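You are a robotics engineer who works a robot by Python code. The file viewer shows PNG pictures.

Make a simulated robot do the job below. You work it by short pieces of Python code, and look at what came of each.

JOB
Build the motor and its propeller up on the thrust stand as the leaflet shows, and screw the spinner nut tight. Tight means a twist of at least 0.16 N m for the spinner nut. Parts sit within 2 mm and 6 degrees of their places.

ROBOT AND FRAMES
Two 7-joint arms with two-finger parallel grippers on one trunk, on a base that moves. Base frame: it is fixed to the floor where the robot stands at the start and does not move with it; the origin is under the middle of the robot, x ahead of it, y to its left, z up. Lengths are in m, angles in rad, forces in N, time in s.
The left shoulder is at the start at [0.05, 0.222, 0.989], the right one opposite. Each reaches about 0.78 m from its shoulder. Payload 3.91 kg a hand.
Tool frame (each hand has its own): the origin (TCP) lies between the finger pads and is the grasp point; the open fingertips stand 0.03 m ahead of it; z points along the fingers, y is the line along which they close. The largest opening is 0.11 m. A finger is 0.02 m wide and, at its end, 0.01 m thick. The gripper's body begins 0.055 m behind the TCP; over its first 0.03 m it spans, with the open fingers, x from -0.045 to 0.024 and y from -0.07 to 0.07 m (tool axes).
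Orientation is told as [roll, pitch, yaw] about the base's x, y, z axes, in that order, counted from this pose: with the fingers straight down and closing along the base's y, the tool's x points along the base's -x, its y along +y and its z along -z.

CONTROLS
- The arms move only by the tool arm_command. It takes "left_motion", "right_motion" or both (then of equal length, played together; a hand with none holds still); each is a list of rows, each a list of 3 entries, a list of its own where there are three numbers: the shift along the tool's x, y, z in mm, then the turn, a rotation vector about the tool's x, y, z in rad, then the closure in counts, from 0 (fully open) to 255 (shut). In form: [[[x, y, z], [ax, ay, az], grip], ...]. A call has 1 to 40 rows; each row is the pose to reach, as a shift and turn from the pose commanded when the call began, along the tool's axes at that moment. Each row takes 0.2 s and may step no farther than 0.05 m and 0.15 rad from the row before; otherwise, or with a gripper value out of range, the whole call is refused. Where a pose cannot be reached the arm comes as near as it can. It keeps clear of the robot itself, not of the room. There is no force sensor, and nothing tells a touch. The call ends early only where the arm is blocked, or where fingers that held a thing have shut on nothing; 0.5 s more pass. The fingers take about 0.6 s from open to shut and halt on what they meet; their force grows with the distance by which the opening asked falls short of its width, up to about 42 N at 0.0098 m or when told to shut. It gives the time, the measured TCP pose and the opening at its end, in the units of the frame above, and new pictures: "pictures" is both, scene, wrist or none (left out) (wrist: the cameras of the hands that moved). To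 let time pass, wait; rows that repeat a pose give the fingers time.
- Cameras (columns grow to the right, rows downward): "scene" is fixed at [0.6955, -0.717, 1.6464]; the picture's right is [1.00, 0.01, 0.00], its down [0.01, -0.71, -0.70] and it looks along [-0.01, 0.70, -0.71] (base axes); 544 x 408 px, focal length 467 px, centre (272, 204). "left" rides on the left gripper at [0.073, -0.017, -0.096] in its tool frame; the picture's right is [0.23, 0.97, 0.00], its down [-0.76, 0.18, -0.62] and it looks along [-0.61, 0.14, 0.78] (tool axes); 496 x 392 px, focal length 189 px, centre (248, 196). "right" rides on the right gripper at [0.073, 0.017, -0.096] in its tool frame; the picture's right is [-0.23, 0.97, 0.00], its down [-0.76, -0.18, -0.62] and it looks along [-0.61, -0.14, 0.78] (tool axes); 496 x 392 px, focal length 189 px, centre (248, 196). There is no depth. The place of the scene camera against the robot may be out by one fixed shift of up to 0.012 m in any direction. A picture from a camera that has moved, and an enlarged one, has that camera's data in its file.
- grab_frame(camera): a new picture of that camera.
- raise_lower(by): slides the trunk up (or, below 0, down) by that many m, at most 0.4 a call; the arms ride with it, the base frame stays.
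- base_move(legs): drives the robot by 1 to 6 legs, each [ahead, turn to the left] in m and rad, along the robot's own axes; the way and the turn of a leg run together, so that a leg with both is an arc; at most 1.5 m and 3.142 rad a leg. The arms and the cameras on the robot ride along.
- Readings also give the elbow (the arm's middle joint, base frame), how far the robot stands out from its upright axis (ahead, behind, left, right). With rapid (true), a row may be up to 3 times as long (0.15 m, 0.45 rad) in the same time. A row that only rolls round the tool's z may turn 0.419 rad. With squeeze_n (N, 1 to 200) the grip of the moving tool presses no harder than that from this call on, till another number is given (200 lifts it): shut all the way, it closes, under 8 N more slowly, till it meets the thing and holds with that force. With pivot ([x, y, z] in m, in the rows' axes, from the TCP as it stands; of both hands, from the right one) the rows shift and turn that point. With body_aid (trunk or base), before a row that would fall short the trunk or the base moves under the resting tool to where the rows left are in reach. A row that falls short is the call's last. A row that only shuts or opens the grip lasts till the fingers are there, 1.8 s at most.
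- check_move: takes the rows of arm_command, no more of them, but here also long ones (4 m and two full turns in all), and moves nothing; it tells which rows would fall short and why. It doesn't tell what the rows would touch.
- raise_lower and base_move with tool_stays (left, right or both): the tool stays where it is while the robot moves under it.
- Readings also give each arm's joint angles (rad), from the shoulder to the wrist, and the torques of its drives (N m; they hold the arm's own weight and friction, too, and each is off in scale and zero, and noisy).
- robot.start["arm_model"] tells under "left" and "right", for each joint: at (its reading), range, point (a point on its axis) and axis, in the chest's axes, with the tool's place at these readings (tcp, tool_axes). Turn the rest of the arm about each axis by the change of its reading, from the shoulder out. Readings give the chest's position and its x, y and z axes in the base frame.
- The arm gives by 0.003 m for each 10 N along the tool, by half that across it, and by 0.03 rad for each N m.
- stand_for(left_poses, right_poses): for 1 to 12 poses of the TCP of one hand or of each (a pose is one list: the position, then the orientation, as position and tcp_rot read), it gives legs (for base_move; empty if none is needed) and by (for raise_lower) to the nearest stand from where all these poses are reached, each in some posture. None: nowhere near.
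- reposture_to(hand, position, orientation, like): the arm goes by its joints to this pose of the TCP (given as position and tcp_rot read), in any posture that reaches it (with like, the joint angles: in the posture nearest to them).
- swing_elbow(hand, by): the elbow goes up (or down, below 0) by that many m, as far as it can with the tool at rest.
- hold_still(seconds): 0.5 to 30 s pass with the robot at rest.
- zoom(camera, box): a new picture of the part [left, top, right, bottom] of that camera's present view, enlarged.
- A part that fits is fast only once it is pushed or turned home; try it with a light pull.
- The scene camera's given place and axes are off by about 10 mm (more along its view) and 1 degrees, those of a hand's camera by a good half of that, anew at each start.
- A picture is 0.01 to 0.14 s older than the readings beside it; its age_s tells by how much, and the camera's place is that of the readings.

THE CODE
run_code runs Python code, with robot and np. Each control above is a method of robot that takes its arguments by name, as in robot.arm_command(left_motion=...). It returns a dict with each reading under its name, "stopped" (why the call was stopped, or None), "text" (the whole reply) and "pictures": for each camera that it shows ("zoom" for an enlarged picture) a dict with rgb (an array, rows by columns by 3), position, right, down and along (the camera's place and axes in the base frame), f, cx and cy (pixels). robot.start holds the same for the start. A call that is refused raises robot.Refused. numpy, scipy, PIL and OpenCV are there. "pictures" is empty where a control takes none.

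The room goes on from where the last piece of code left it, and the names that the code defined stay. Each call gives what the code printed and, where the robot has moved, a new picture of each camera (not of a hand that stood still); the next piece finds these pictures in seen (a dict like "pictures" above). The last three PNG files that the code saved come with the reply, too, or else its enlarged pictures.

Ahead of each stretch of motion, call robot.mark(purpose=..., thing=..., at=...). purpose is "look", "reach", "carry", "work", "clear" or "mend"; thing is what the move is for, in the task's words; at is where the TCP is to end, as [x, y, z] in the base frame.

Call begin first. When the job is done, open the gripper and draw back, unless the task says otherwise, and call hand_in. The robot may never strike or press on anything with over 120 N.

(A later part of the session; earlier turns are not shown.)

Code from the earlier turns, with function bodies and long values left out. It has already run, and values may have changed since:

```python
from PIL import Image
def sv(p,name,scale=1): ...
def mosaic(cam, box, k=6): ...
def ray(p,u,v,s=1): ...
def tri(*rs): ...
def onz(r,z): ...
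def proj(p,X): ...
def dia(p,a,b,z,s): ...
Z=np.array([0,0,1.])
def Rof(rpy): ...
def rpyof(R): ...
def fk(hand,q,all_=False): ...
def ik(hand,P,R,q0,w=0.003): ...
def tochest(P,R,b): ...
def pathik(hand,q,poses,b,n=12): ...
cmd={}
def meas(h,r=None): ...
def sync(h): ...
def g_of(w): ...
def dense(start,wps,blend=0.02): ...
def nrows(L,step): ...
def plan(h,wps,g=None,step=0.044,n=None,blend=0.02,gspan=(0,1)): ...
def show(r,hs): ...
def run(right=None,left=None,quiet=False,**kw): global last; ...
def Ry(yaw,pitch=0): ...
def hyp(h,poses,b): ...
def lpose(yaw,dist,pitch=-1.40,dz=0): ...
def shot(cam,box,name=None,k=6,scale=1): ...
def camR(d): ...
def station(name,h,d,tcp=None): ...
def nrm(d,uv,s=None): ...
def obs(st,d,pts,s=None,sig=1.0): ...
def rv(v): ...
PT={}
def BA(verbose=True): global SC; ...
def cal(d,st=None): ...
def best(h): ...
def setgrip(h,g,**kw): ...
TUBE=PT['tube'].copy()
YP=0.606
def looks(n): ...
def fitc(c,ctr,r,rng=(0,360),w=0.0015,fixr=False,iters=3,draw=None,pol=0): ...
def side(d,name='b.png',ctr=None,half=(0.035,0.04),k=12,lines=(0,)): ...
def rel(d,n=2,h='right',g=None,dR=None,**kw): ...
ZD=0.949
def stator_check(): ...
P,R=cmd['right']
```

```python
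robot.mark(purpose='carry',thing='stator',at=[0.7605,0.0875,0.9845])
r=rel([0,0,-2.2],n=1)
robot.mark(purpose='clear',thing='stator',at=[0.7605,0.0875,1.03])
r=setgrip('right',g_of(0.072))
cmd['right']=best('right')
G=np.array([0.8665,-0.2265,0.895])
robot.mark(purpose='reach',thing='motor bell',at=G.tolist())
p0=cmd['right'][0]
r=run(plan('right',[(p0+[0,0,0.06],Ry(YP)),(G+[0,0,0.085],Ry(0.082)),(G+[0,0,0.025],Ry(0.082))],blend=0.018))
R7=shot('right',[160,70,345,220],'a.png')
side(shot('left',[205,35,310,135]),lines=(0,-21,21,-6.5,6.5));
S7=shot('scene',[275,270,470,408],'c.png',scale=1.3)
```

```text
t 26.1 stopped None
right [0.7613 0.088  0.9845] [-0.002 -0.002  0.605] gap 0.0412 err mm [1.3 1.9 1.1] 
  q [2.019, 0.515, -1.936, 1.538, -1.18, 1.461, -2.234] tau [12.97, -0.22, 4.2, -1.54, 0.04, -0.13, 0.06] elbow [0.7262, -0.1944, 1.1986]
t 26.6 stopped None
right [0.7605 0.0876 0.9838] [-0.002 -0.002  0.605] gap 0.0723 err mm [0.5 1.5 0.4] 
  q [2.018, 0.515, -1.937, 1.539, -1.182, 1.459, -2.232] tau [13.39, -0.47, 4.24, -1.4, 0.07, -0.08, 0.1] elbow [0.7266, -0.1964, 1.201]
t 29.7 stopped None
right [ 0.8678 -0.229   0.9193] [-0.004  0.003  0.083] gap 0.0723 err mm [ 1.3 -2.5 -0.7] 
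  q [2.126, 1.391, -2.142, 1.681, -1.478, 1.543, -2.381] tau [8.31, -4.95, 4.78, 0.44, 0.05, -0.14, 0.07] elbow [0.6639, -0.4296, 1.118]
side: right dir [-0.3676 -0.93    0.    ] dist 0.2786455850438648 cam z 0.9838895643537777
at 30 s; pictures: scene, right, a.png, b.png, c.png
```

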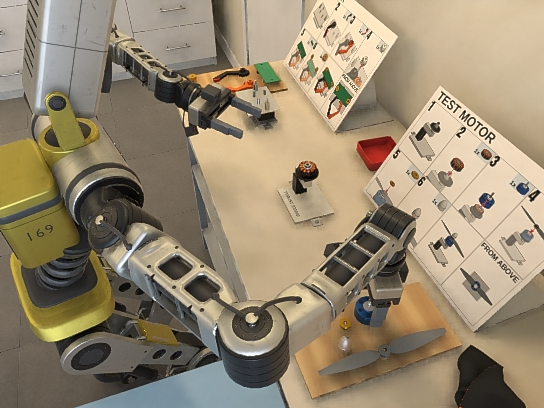

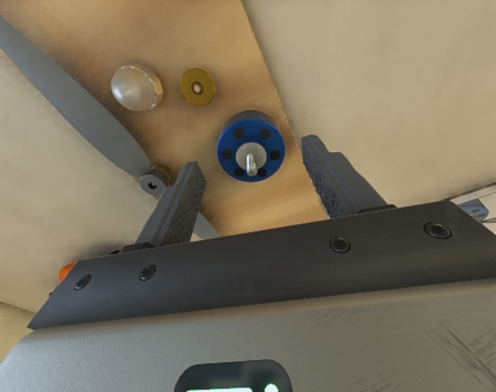

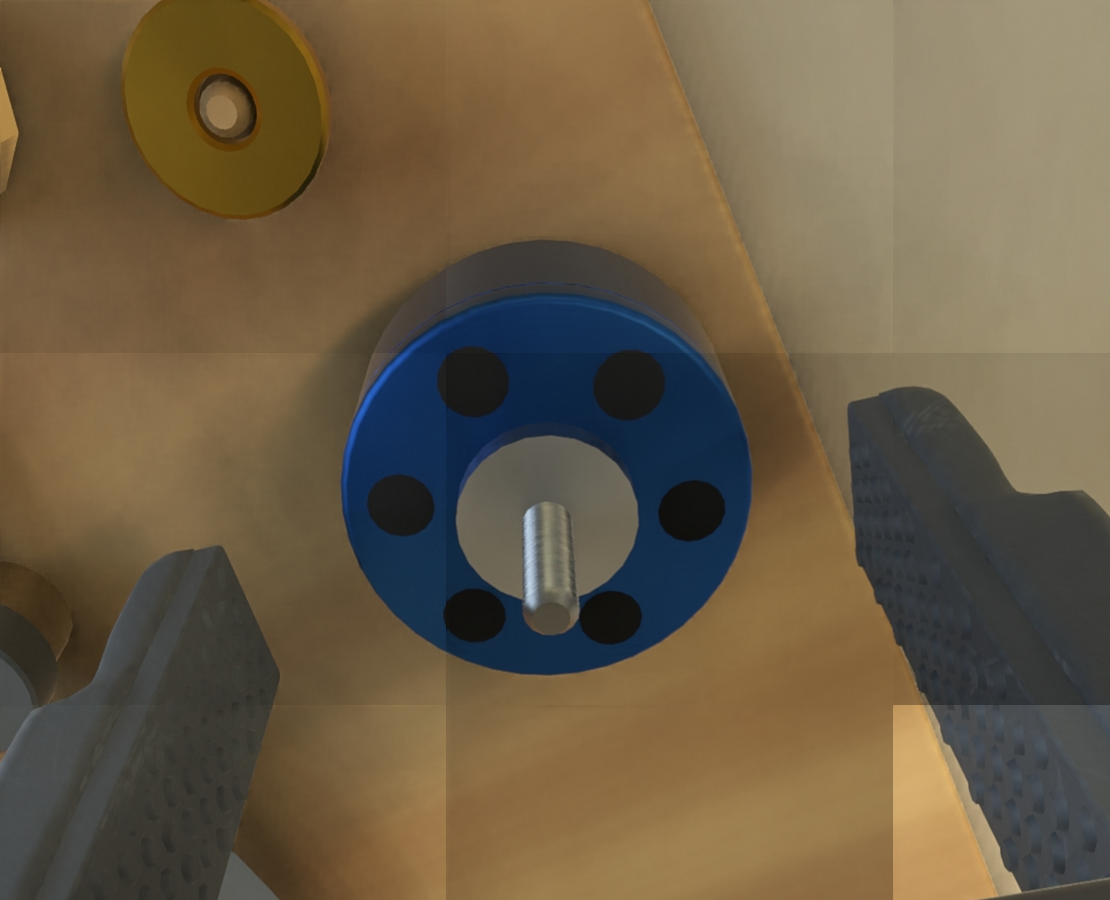

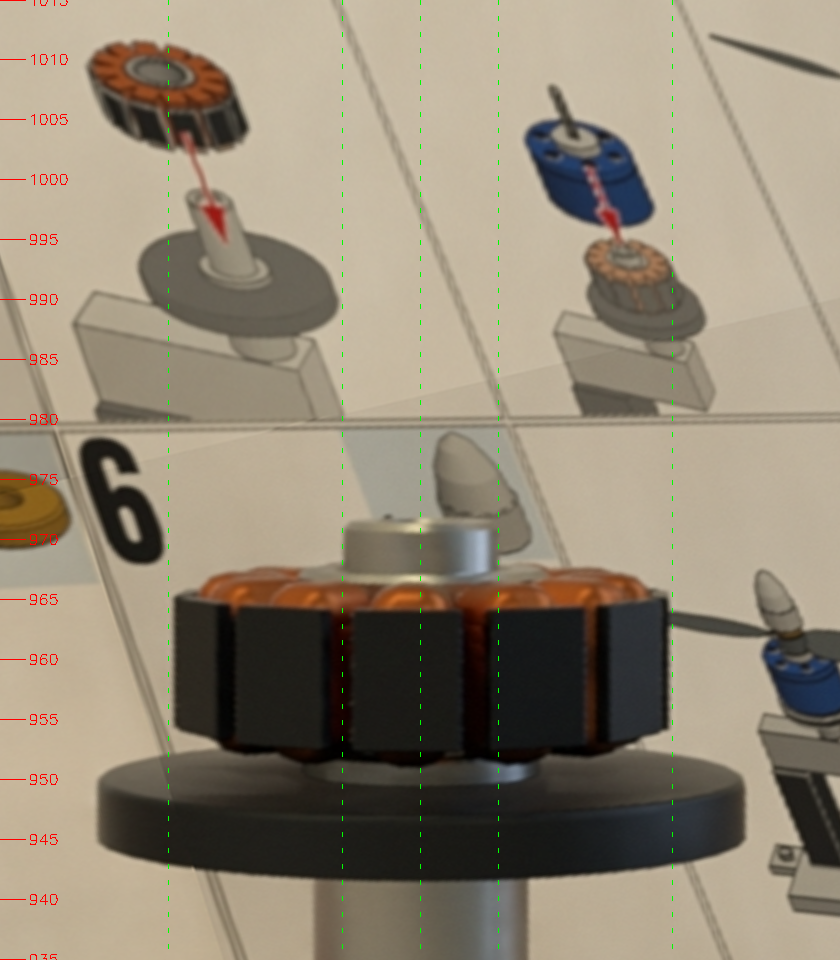

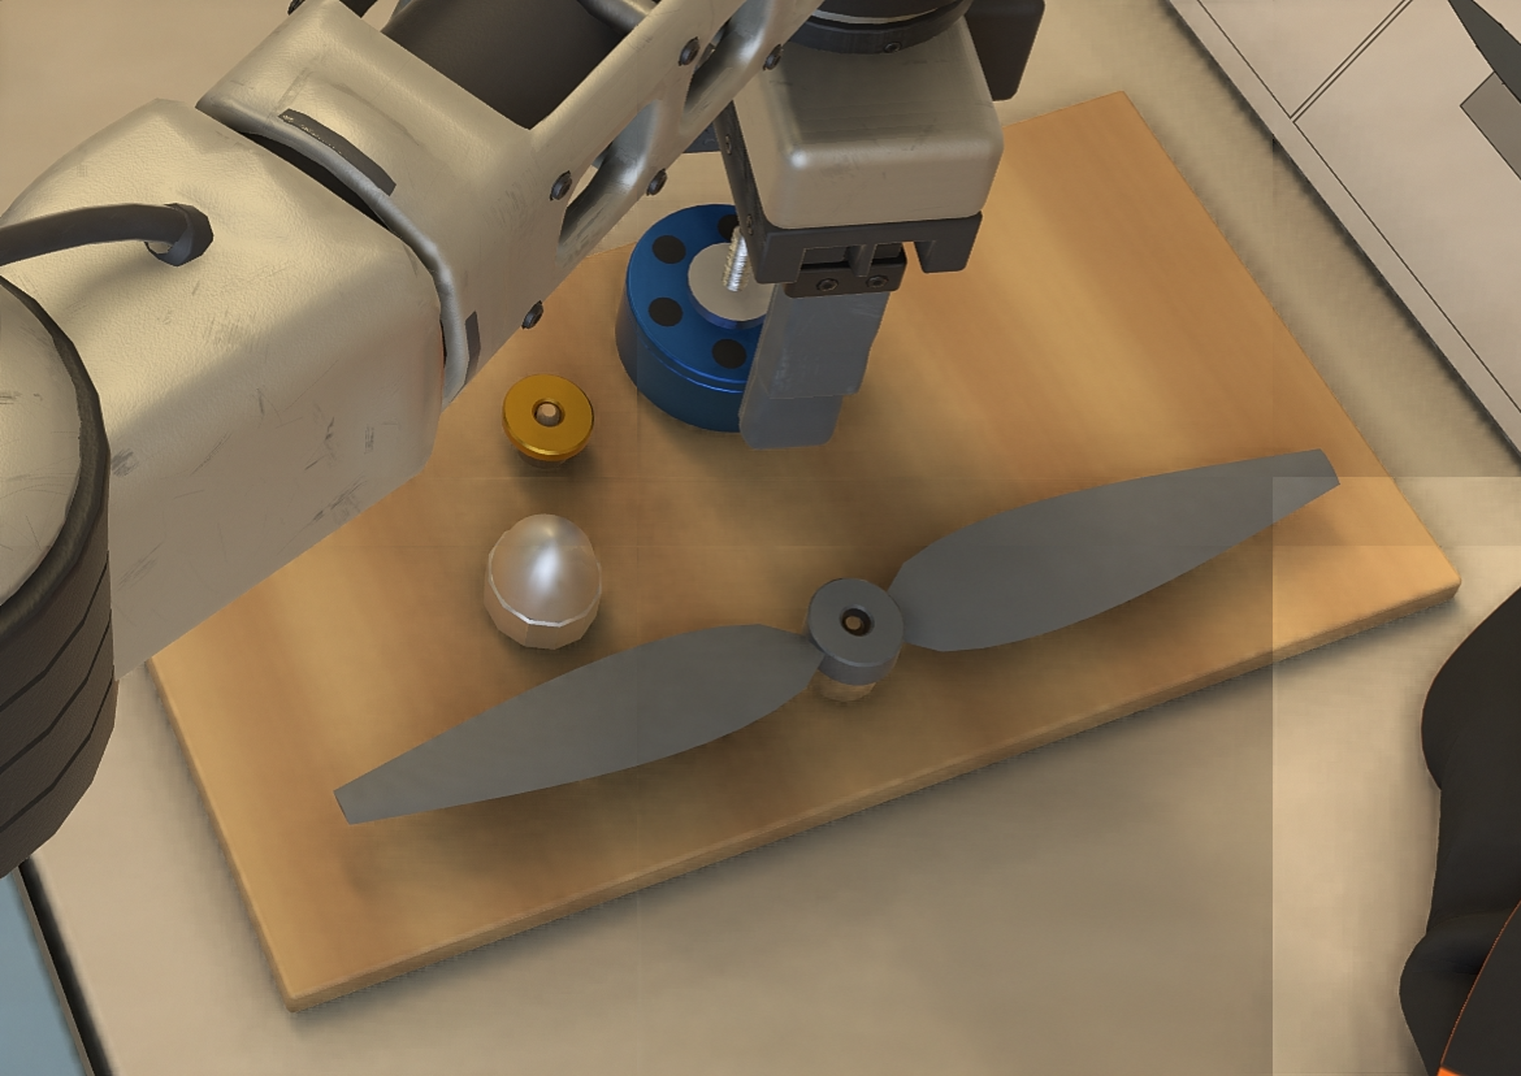

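```python
R7b=shot('right',[95,50,300,205]); P,R=best('right'); c=cal(R7b,(P,R)); dr=R7b['rgb'].copy(); C7=c
col=fitc(c,PT['collar'],0.011,draw=dr,w=0.002);print('collar',col)
bl=fitc(c,np.r_[PT['collar'][:2],0.8812],0.025,rng=(-80,70),draw=dr,w=0.002);print('bell top',bl)
print('bell bottom',fitc(c,np.r_[PT['collar'][:2],0.857],0.025,rng=(120,230),draw=dr,w=0.002))
print('washer',fitc(c,PT['washer']-[0,0,0.0006],0.0107,rng=(-130,40),draw=dr,w=0.002),fitc(c,PT['washer'],0.0036,draw=dr,w=0.001))
print('shaft',onz(ray(cal(R7,(P,R)),551,616),PT['shaft'][2]))
Image.fromarray(dr).save('c.png')
cmd['right']=(P,R)
G=np.r_[col[0][:2],0.894]
r=run(plan('right',[(G,Ry(0.082))],n=4))
if abs(r['right_position'][2]-G[2])<0.003:
    r=setgrip('right',255)
R8=shot('right',[185,110,335,220],'a.png')
```

```text
collar (array([ 0.8651, -0.2276,  0.8859]), np.float64(0.01091), 2e-05)
bell top (array([ 0.8652, -0.2276,  0.8812]), np.float64(0.02507), 2e-05)
bell bottom (array([ 0.8661, -0.2277,  0.857 ]), np.float64(0.02561), 2e-05)
washer (array([ 0.8194, -0.2556,  0.8716]), np.float64(0.01055), 4e-05) (array([ 0.8191, -0.2552,  0.8722]), np.float64(0.00298), 7e-05)
shaft [ 0.8652 -0.2277  0.9069]
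t 30.9 stopped None
right [ 0.863  -0.2271  0.8962] [ 0.006 -0.006  0.084] gap 0.0723 err mm [-2.1  0.5  2.2] 
  q [2.08, 1.41, -2.154, 1.71, -1.504, 1.473, -2.367] tau [7.61, -4.58, 4.55, 0.57, 0.05, -0.08, 0.08] elbow [0.6614, -0.4321, 1.1123]
t 31.9 stopped None
right [ 0.8629 -0.2271  0.8962] [ 0.005 -0.009  0.081] gap 0.05 err mm [-2.2  0.5  2.2] 
  q [2.079, 1.41, -2.152, 1.71, -1.504, 1.473, -2.365] tau [7.57, -4.96, 4.8, 0.33, 0.08, -0.08, 0.08] elbow [0.6614, -0.4321, 1.1123]
at 32 s; pictures: scene, right, c.png, a.png
```

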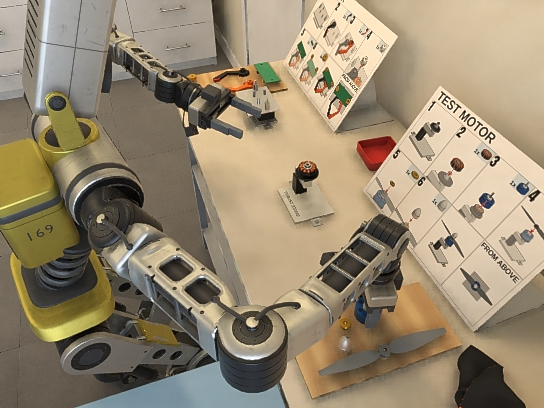

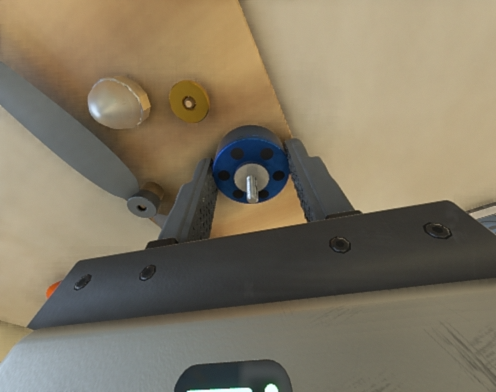

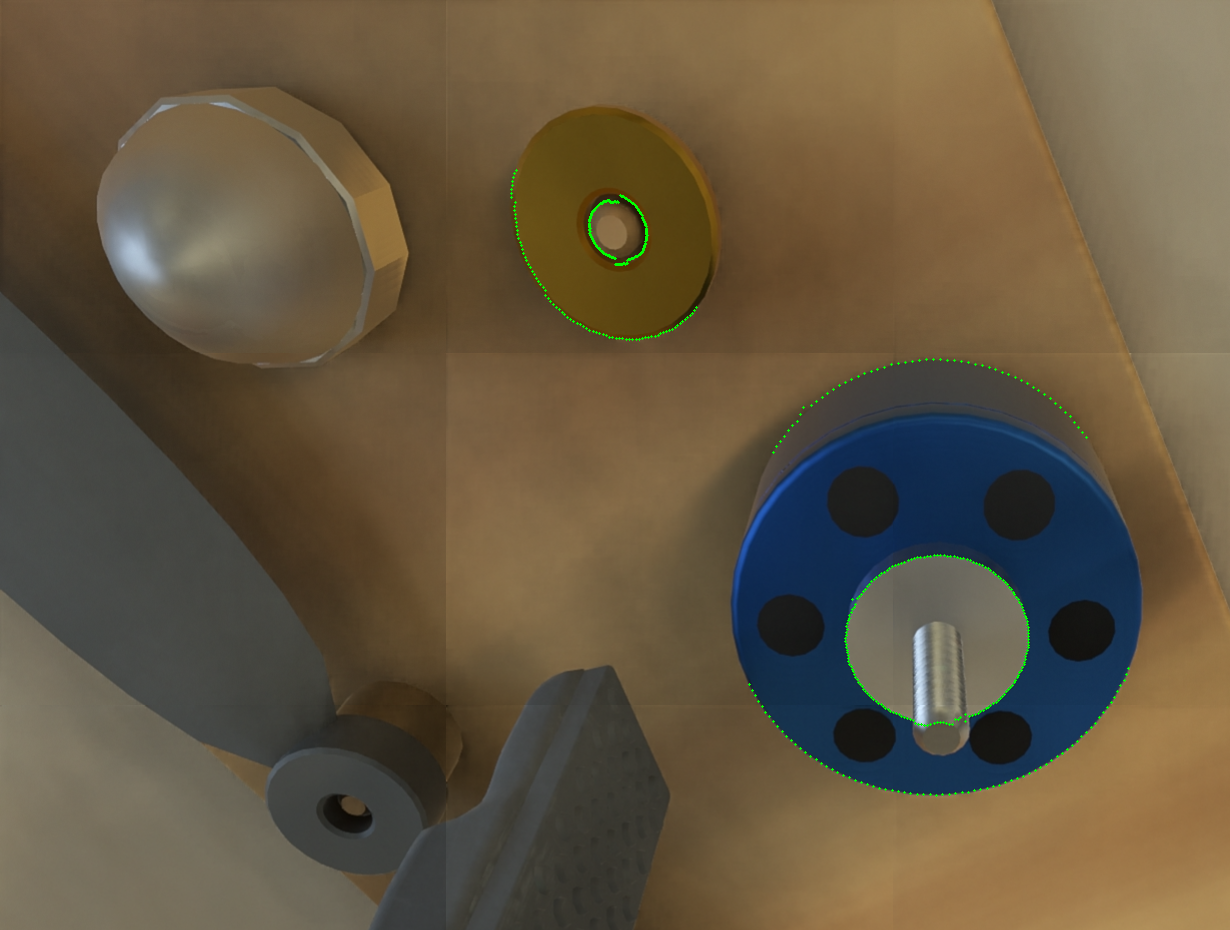

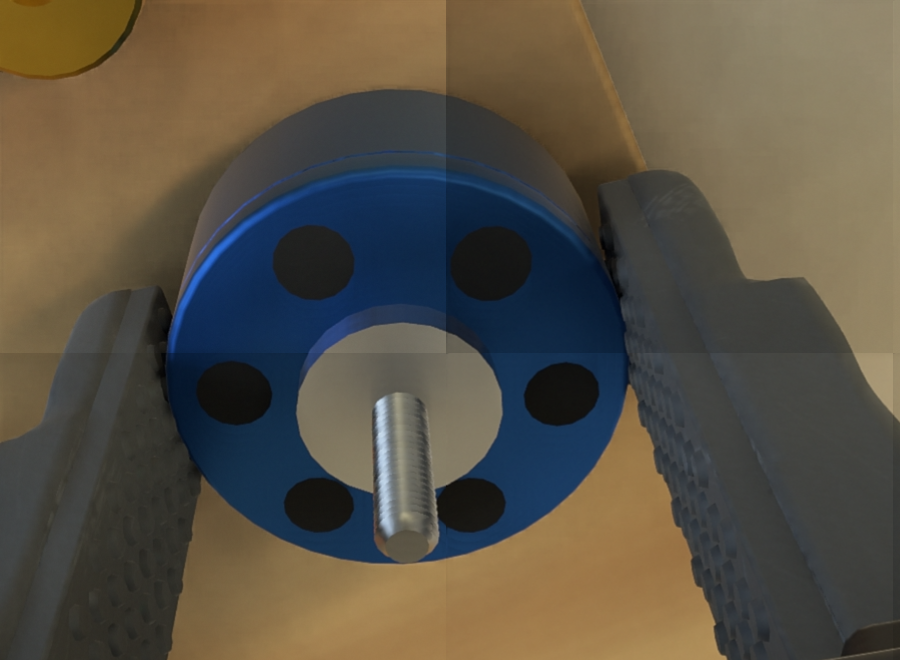

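```python
P,R=best('right'); c=cal(R8,(P,R))
col=fitc(c,[0.8651,-0.2272,0.8859],0.011,w=0.002);print(col)
offB=R.T@(col[0]-P);print('in hand',offB); upB=R.T@Z
cmd['right']=(P,R)
Rt=rv([0,0,np.radians(30)])@R
T=np.r_[TUBE[:2],0.970+0.029+0.004]-Rt@offB
robot.mark(purpose='carry',thing='motor bell',at=(T-[0,0,0.023]).tolist())
r=run(plan('right',[(P+[0,0,0.075],R),(T+[0.01,-0.025,0.03],Rt),(T,Rt)],blend=0.02))
def bell_check():
    d=shot('right',[170,50,335,225]); P,R=best('right'); c=cal(d,(P,R)); dr=d['rgb'].copy()
    a=fitc(c,P+R@offB,0.011,draw=dr,w=0.0008);print('collar',a,'up',R@upB)
    b=fitc(c,np.r_[TUBE[:2],ZD-0.005],0.027,rng=[(150,275)],draw=dr,fixr=True);print('disc low',b,'offset',1000*(a[0]-b[0]))
    Image.fromarray(dr).save('a.png')
    side(shot('left',[205,35,310,145]),ctr=np.r_[TUBE[:2],0.985],half=(0.04,0.045),lines=(0,-25.2,25.2))
bell_check()
```

```text
(array([ 0.865 , -0.2271,  0.8859]), np.float64(0.01095), 2e-05)
in hand [-0.0017  0.0001  0.01  ]
t 34.9 stopped None
right [0.7596 0.0901 1.014 ] [0.003 0.    0.603] gap 0.05 err mm [0.5 3.3 1. ] 
  q [2.047, 0.51, -1.887, 1.499, -1.154, 1.532, -2.246] tau [13.61, -0.29, 4.48, -1.56, 0.06, -0.09, 0.08] elbow [0.7196, -0.1966, 1.2058]
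collar (array([0.7617, 0.091 , 1.0037]), np.float64(0.01093), 3e-05) up [0.0047 0.0055 1.    ]
disc low (array([0.7603, 0.0886, 0.944 ]), 0.027, 6e-05) offset [ 1.37    2.4446 59.7194]
side: right dir [-0.3676 -0.93    0.    ] dist 0.2786343960516372 cam z 0.9838918065315814
at 35 s; pictures: scene, right, a.png, b.png
```

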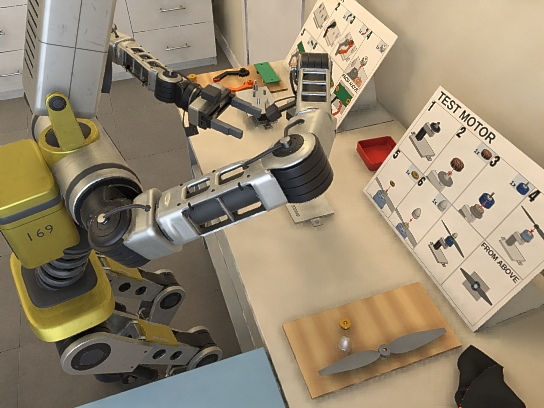

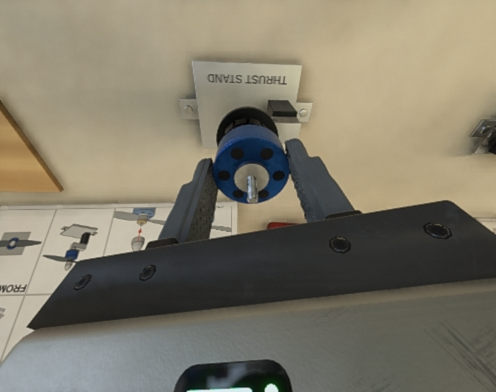

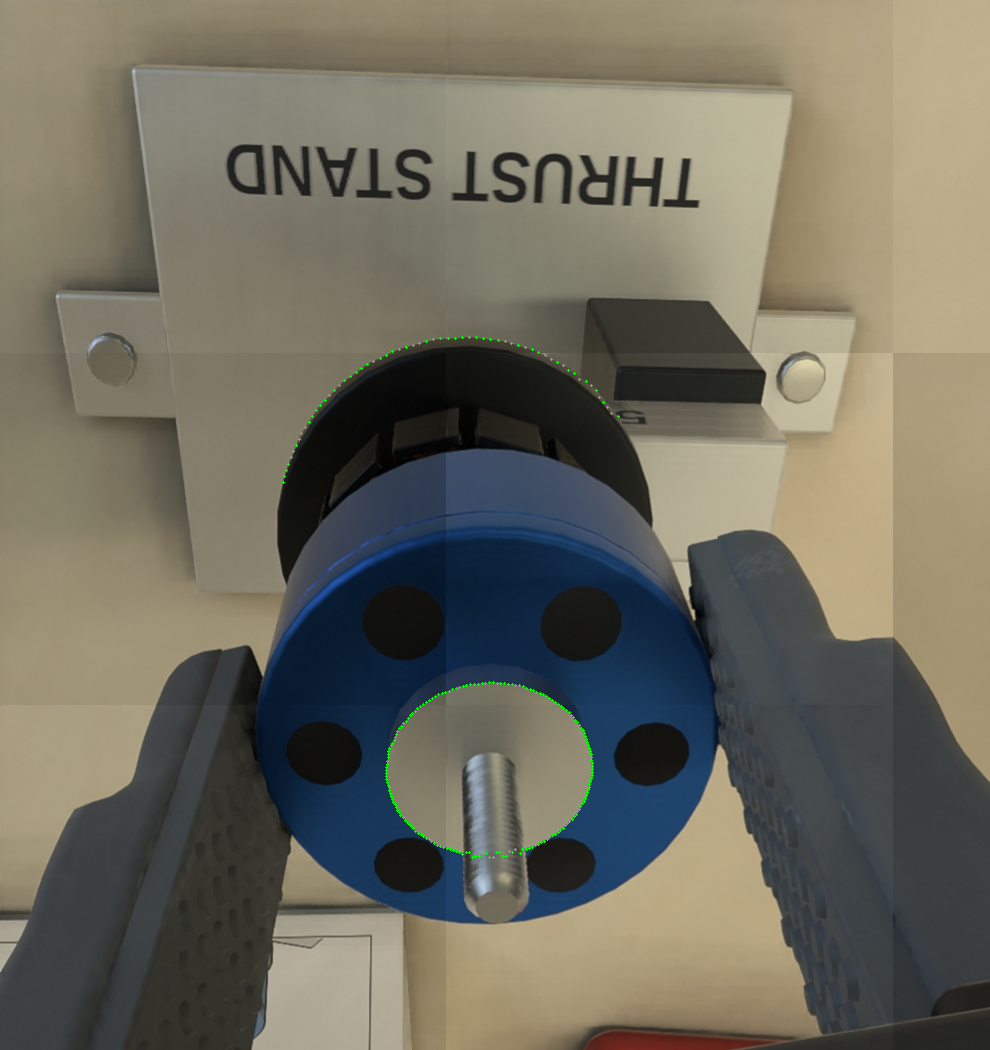

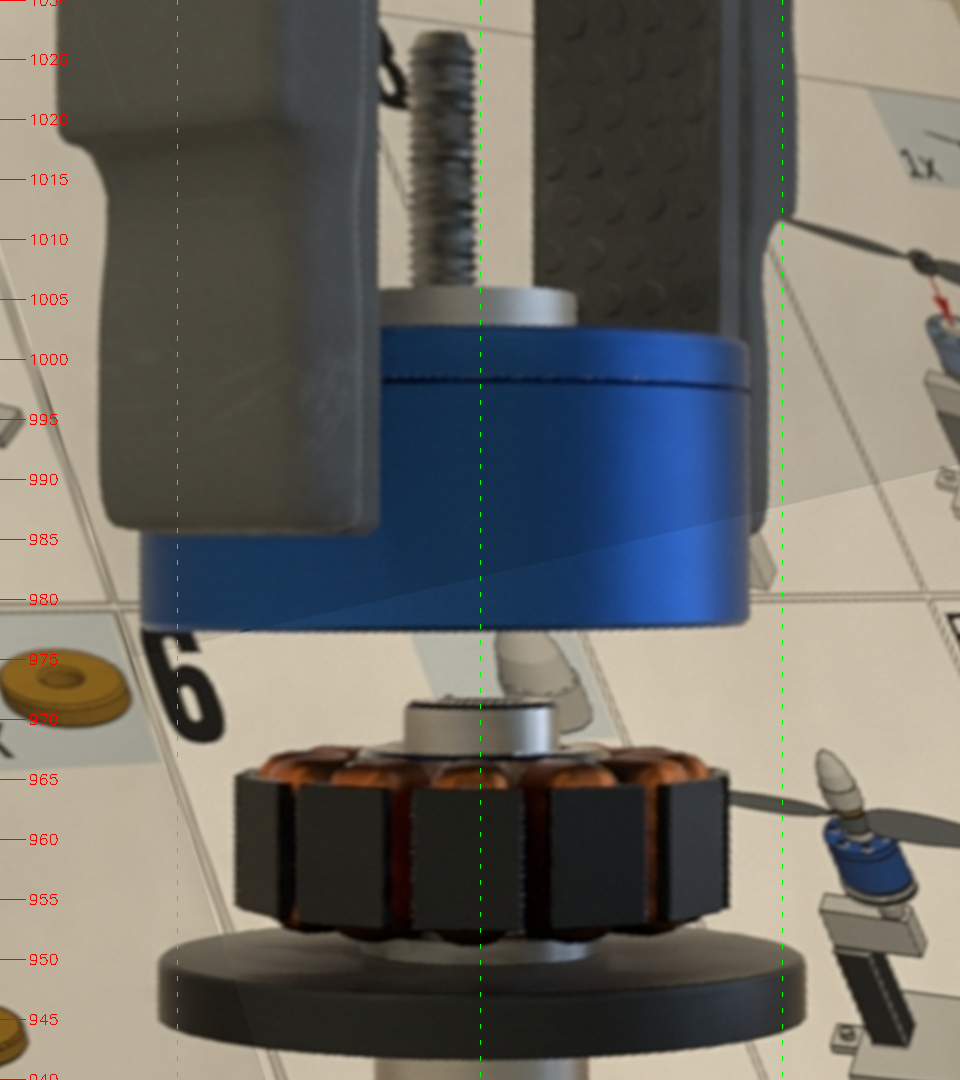

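```python
r=rel([-1.5,-2.8,-5.5],n=2,dR=[0.004,-0.003,0])
bell_check()
```

```text
t 35.6 stopped None
right [0.7593 0.0861 1.0072] [ 0.011 -0.005  0.605] gap 0.05 err mm [ 1.7  2.1 -0.3] 
  q [2.04, 0.532, -1.888, 1.531, -1.166, 1.513, -2.238] tau [13.47, -0.78, 4.65, -1.87, 0.16, -0.1, 0.04] elbow [0.7255, -0.2044, 1.2068]
collar (array([0.7609, 0.0873, 0.9966]), np.float64(0.01094), 3e-05) up [ 0.0058 -0.0038  1.    ]
disc low (array([0.7601, 0.089 , 0.944 ]), 0.027, 4e-05) offset [ 0.841  -1.632  52.6479]
side: right dir [-0.3676 -0.93    0.    ] dist 0.2785348579321113 cam z 0.983789984384885
at 36 s; pictures: scene, right, a.png, b.png
```

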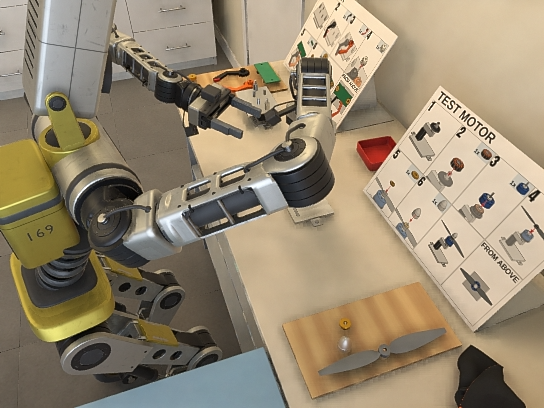

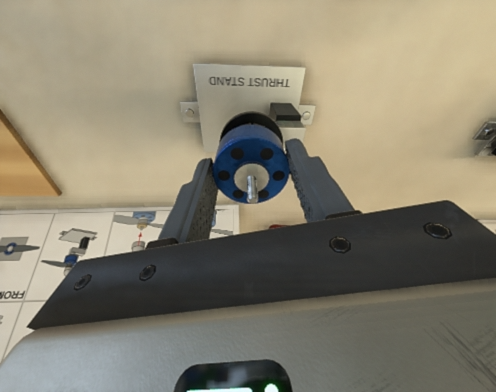

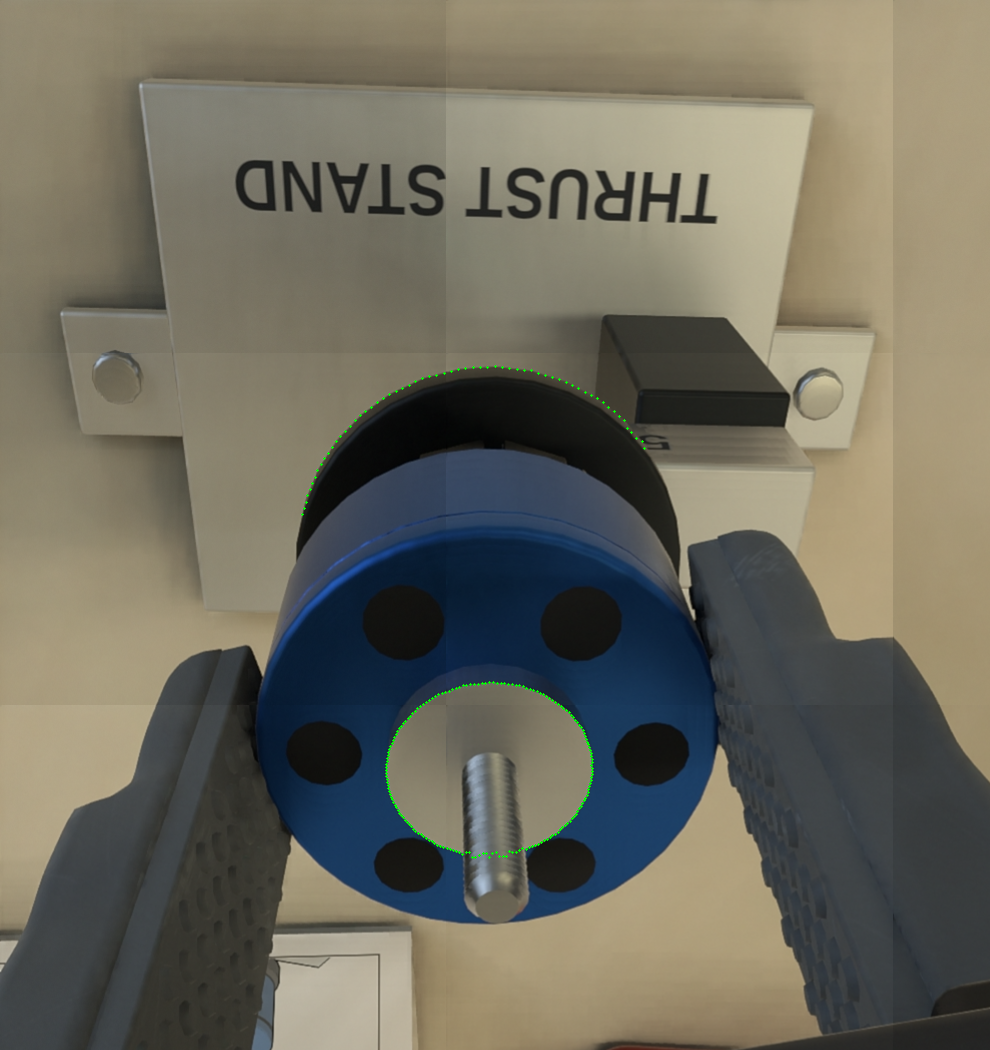

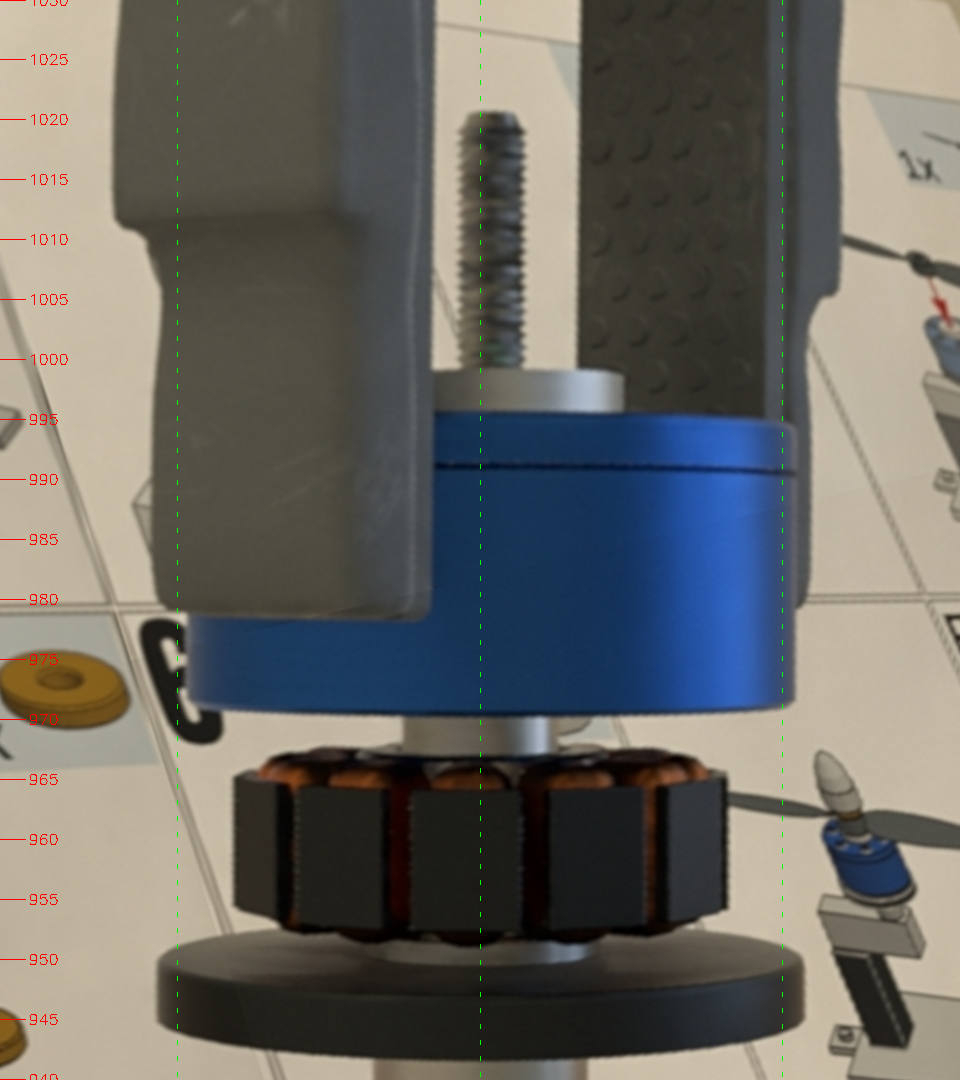

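```python
r=rel([-0.85,1.15,-0.5],n=1)
bell_check()
```

```text
t 36.2 stopped None
right [0.7587 0.0861 1.0063] [ 0.011 -0.005  0.605] gap 0.05 err mm [ 1.9  1.  -0.7] 
  q [2.037, 0.529, -1.888, 1.529, -1.168, 1.511, -2.238] tau [14.09, -0.39, 4.58, -1.4, 0.1, -0.01, 0.09] elbow [0.7204, -0.2019, 1.2033]
collar (array([0.7603, 0.0875, 0.9959]), np.float64(0.01094), 3e-05) up [ 0.0056 -0.0039  1.    ]
disc low (array([0.7597, 0.088 , 0.944 ]), 0.027, 4e-05) offset [ 0.6285 -0.5202 51.865 ]
side: right dir [-0.3681 -0.9298  0.    ] dist 0.2786722750262523 cam z 0.9838492440213984
at 36 s; pictures: scene, a.png, b.png
```

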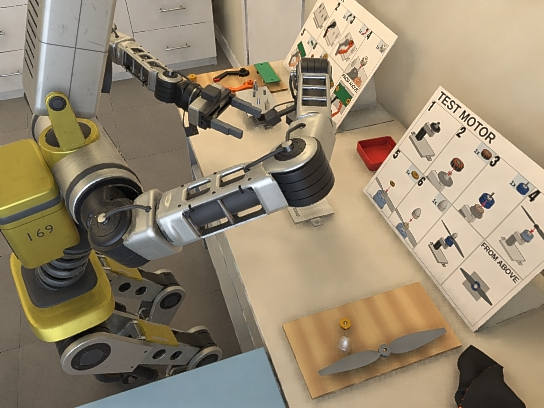

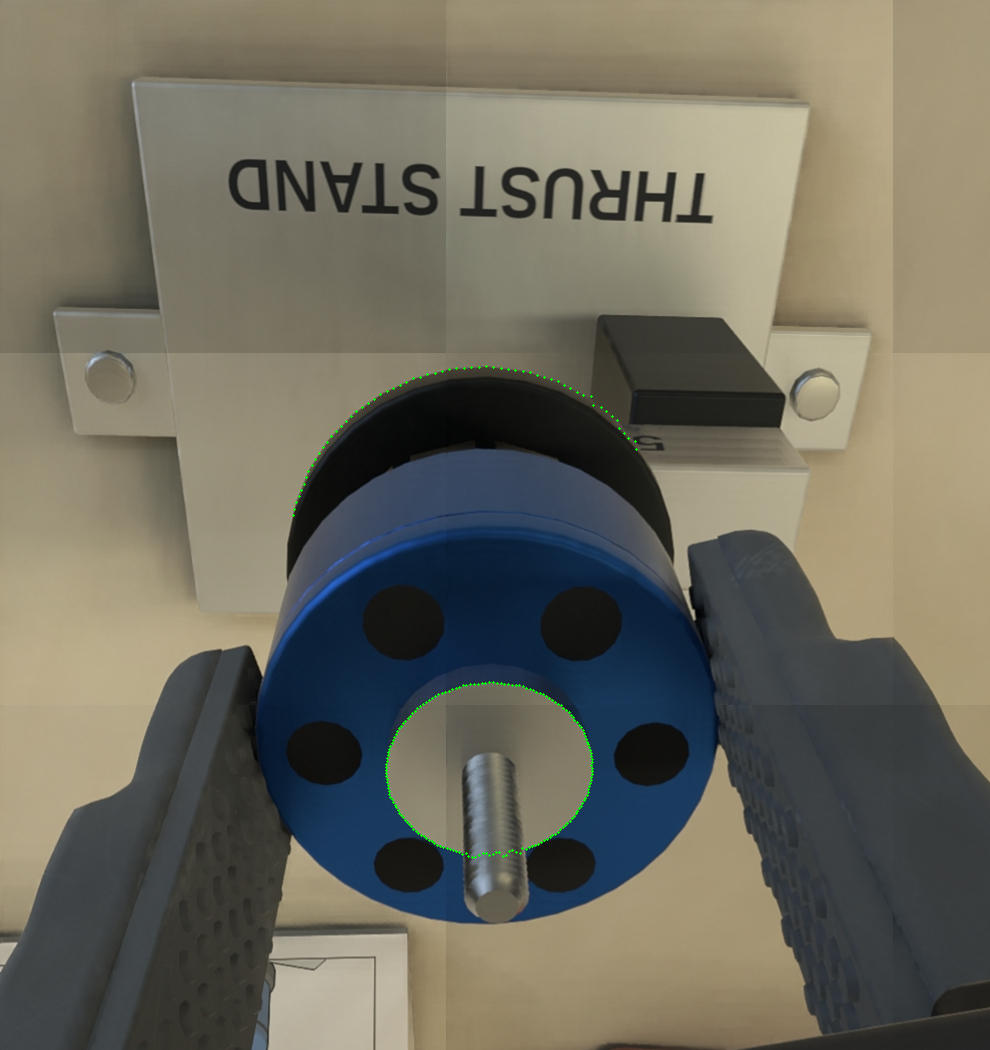

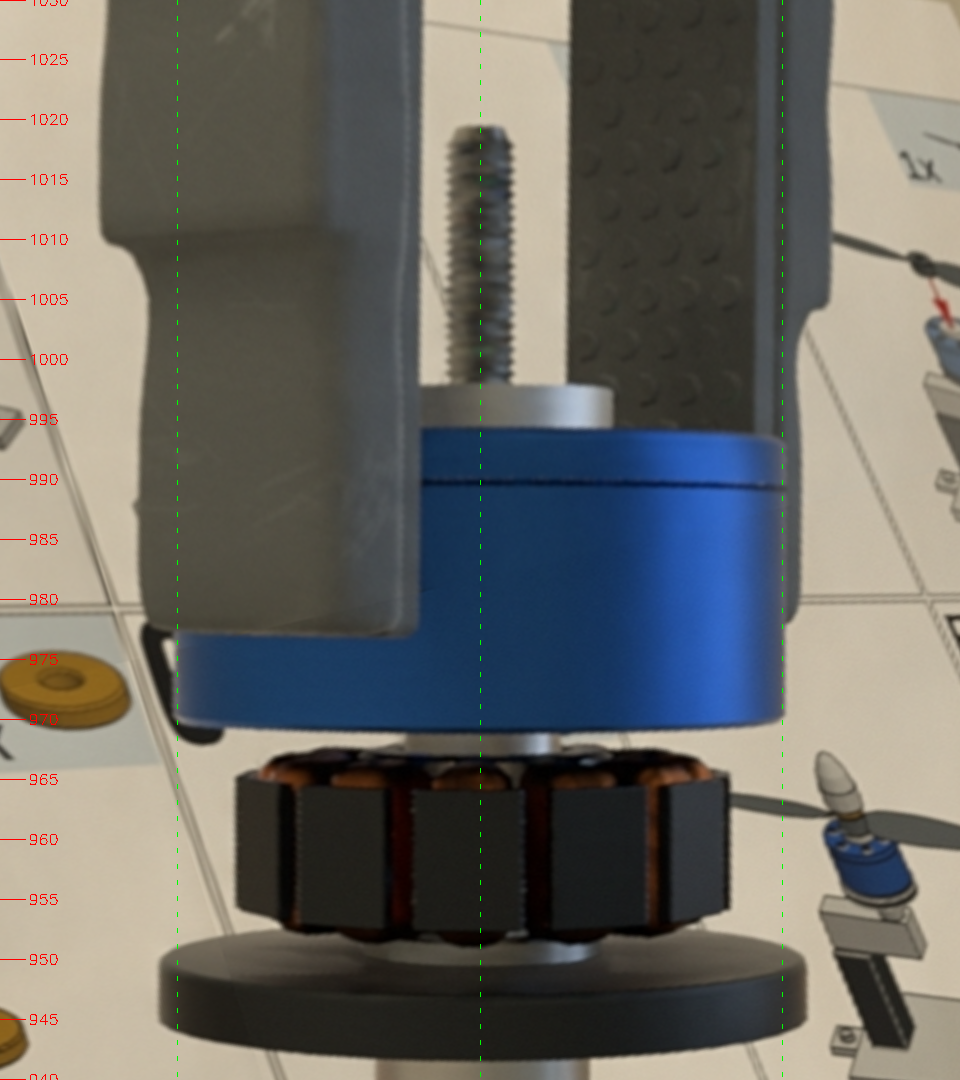

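```python
P,R=cmd['right']
r=run(plan('right',[(P+np.array([-0.5,0,-1.5])/1000,R),(P+np.array([-0.5,0,-21])/1000,R)],n=7,blend=0))
bell_check()
```

```text
t 37.6 stopped None
right [0.7577 0.0868 0.9893] [ 0.01  -0.01   0.602] gap 0.05 err mm [1.4 1.7 3.3] 
  q [2.009, 0.536, -1.899, 1.559, -1.197, 1.473, -2.218] tau [10.81, -1.84, 3.47, -0.14, 0.48, -0.05, 0.14] elbow [0.7253, -0.2025, 1.1925]
collar (array([0.7591, 0.0875, 0.9788]), np.float64(0.01095), 3e-05) up [ 0.0015 -0.0052  1.    ]
disc low (array([0.76 , 0.088, 0.944]), 0.027, 4e-05) offset [-0.8596 -0.5285 34.8038]
side: right dir [-0.3678 -0.9299  0.    ] dist 0.2787156838680363 cam z 0.9839931147723691
at 38 s; pictures: scene, right, a.png, b.png
```

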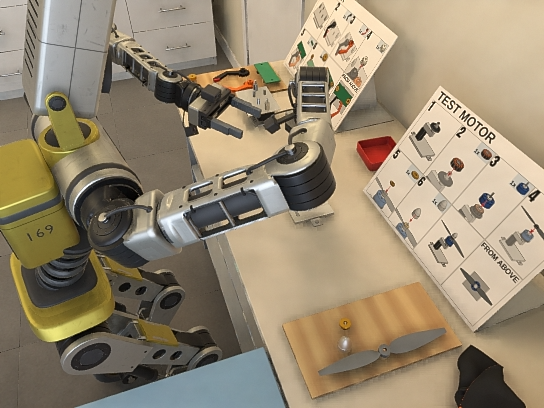

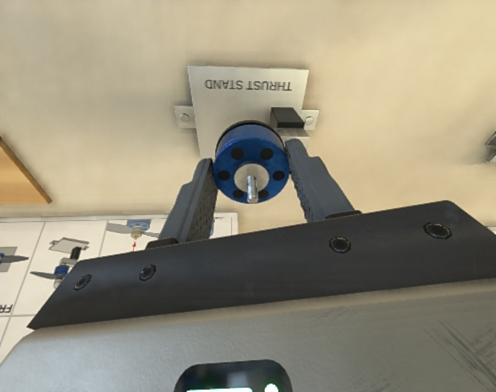

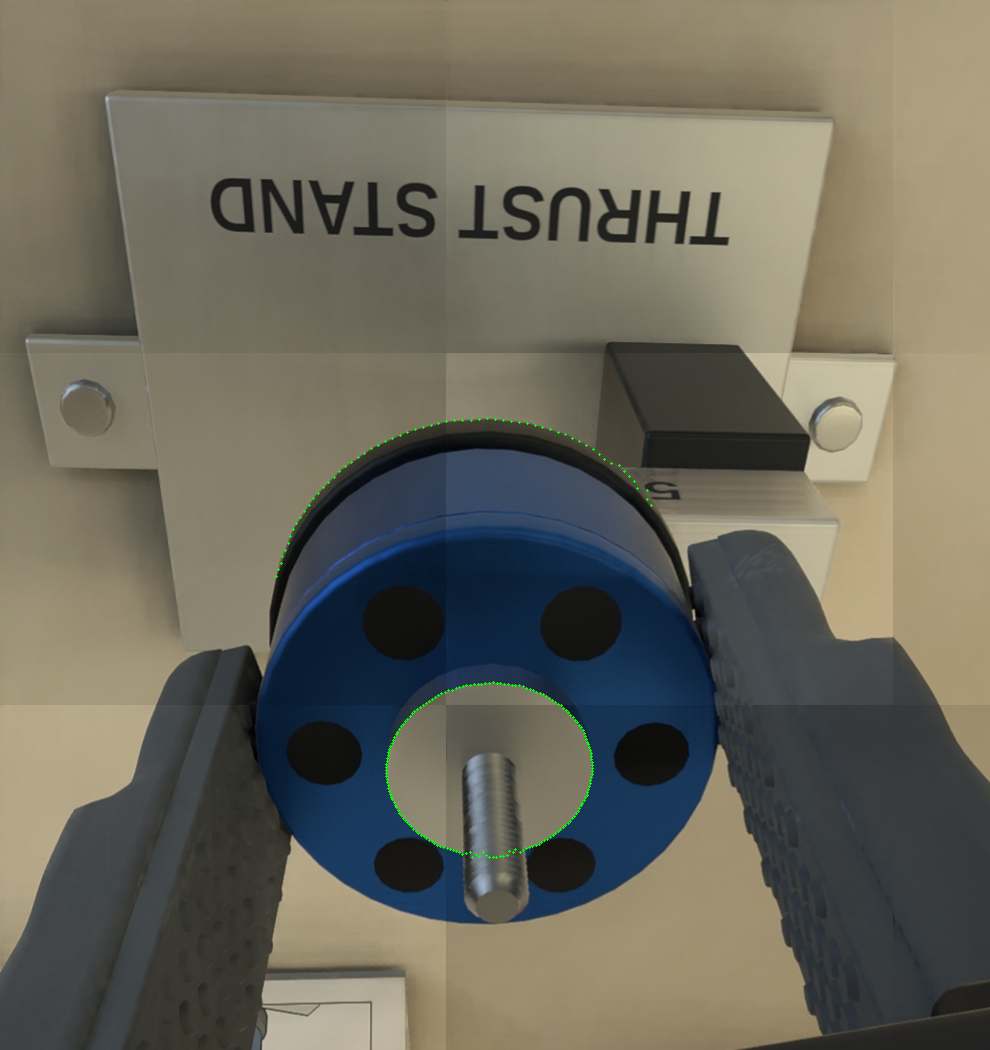

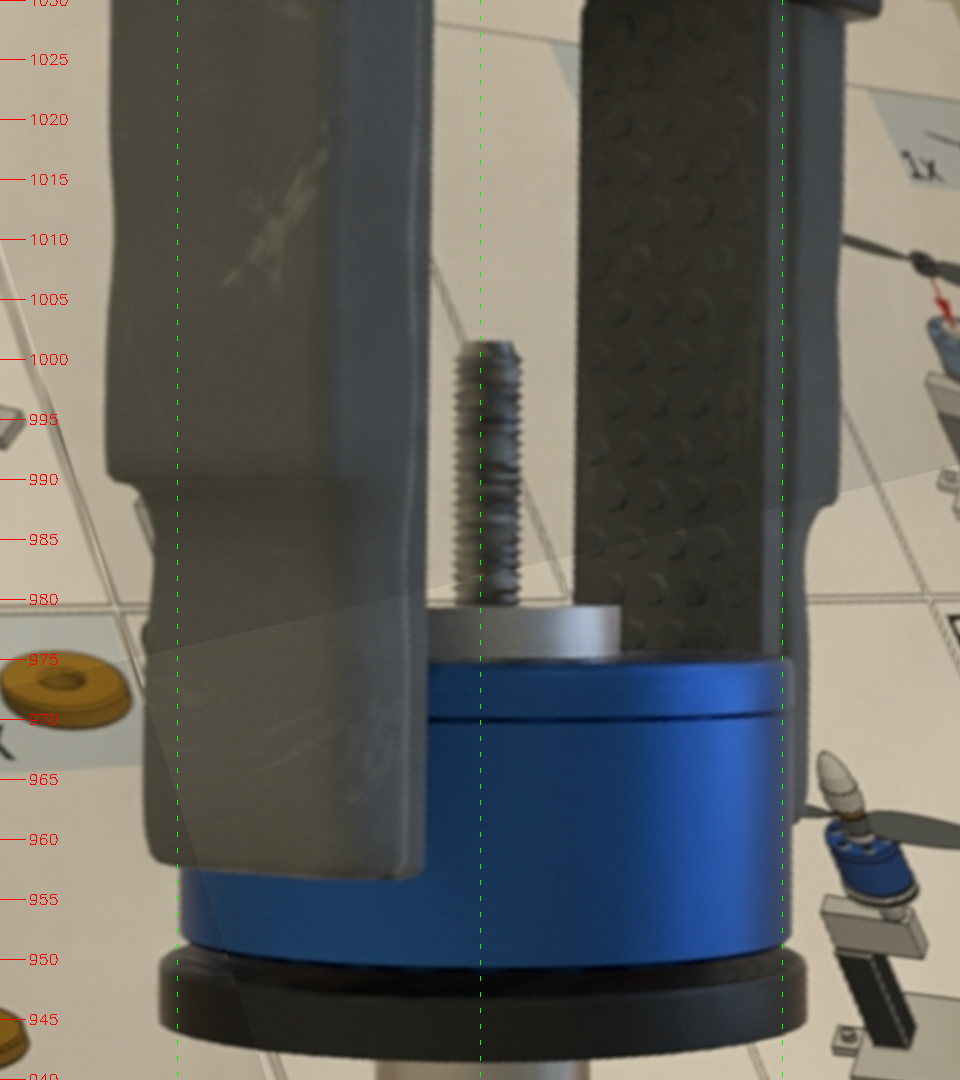

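```python
robot.mark(purpose='work',thing='motor bell',at=[0.758,0.087,0.991])
r=rel([0.3,0.2,4.8],n=3)
bell_check()
```

```text
t 38.5 stopped None
right [0.7573 0.0858 0.9914] [ 0.012 -0.005  0.605] gap 0.05 err mm [0.7 0.5 0.6] 
  q [2.011, 0.536, -1.895, 1.552, -1.19, 1.484, -2.224] tau [14.11, -0.77, 4.7, -1.49, 0.13, -0.04, 0.07] elbow [0.7267, -0.2002, 1.1936]
collar (array([0.76  , 0.0879, 0.9811]), np.float64(0.01094), 3e-05) up [ 0.0051 -0.0032  1.    ]
disc low (array([0.7606, 0.0886, 0.944 ]), 0.027, 3e-05) offset [-0.5777 -0.6295 37.1389]
side: right dir [-0.3681 -0.9298  0.    ] dist 0.2787070271209737 cam z 0.9838493017830687
at 39 s; pictures: scene, a.png, b.png
```

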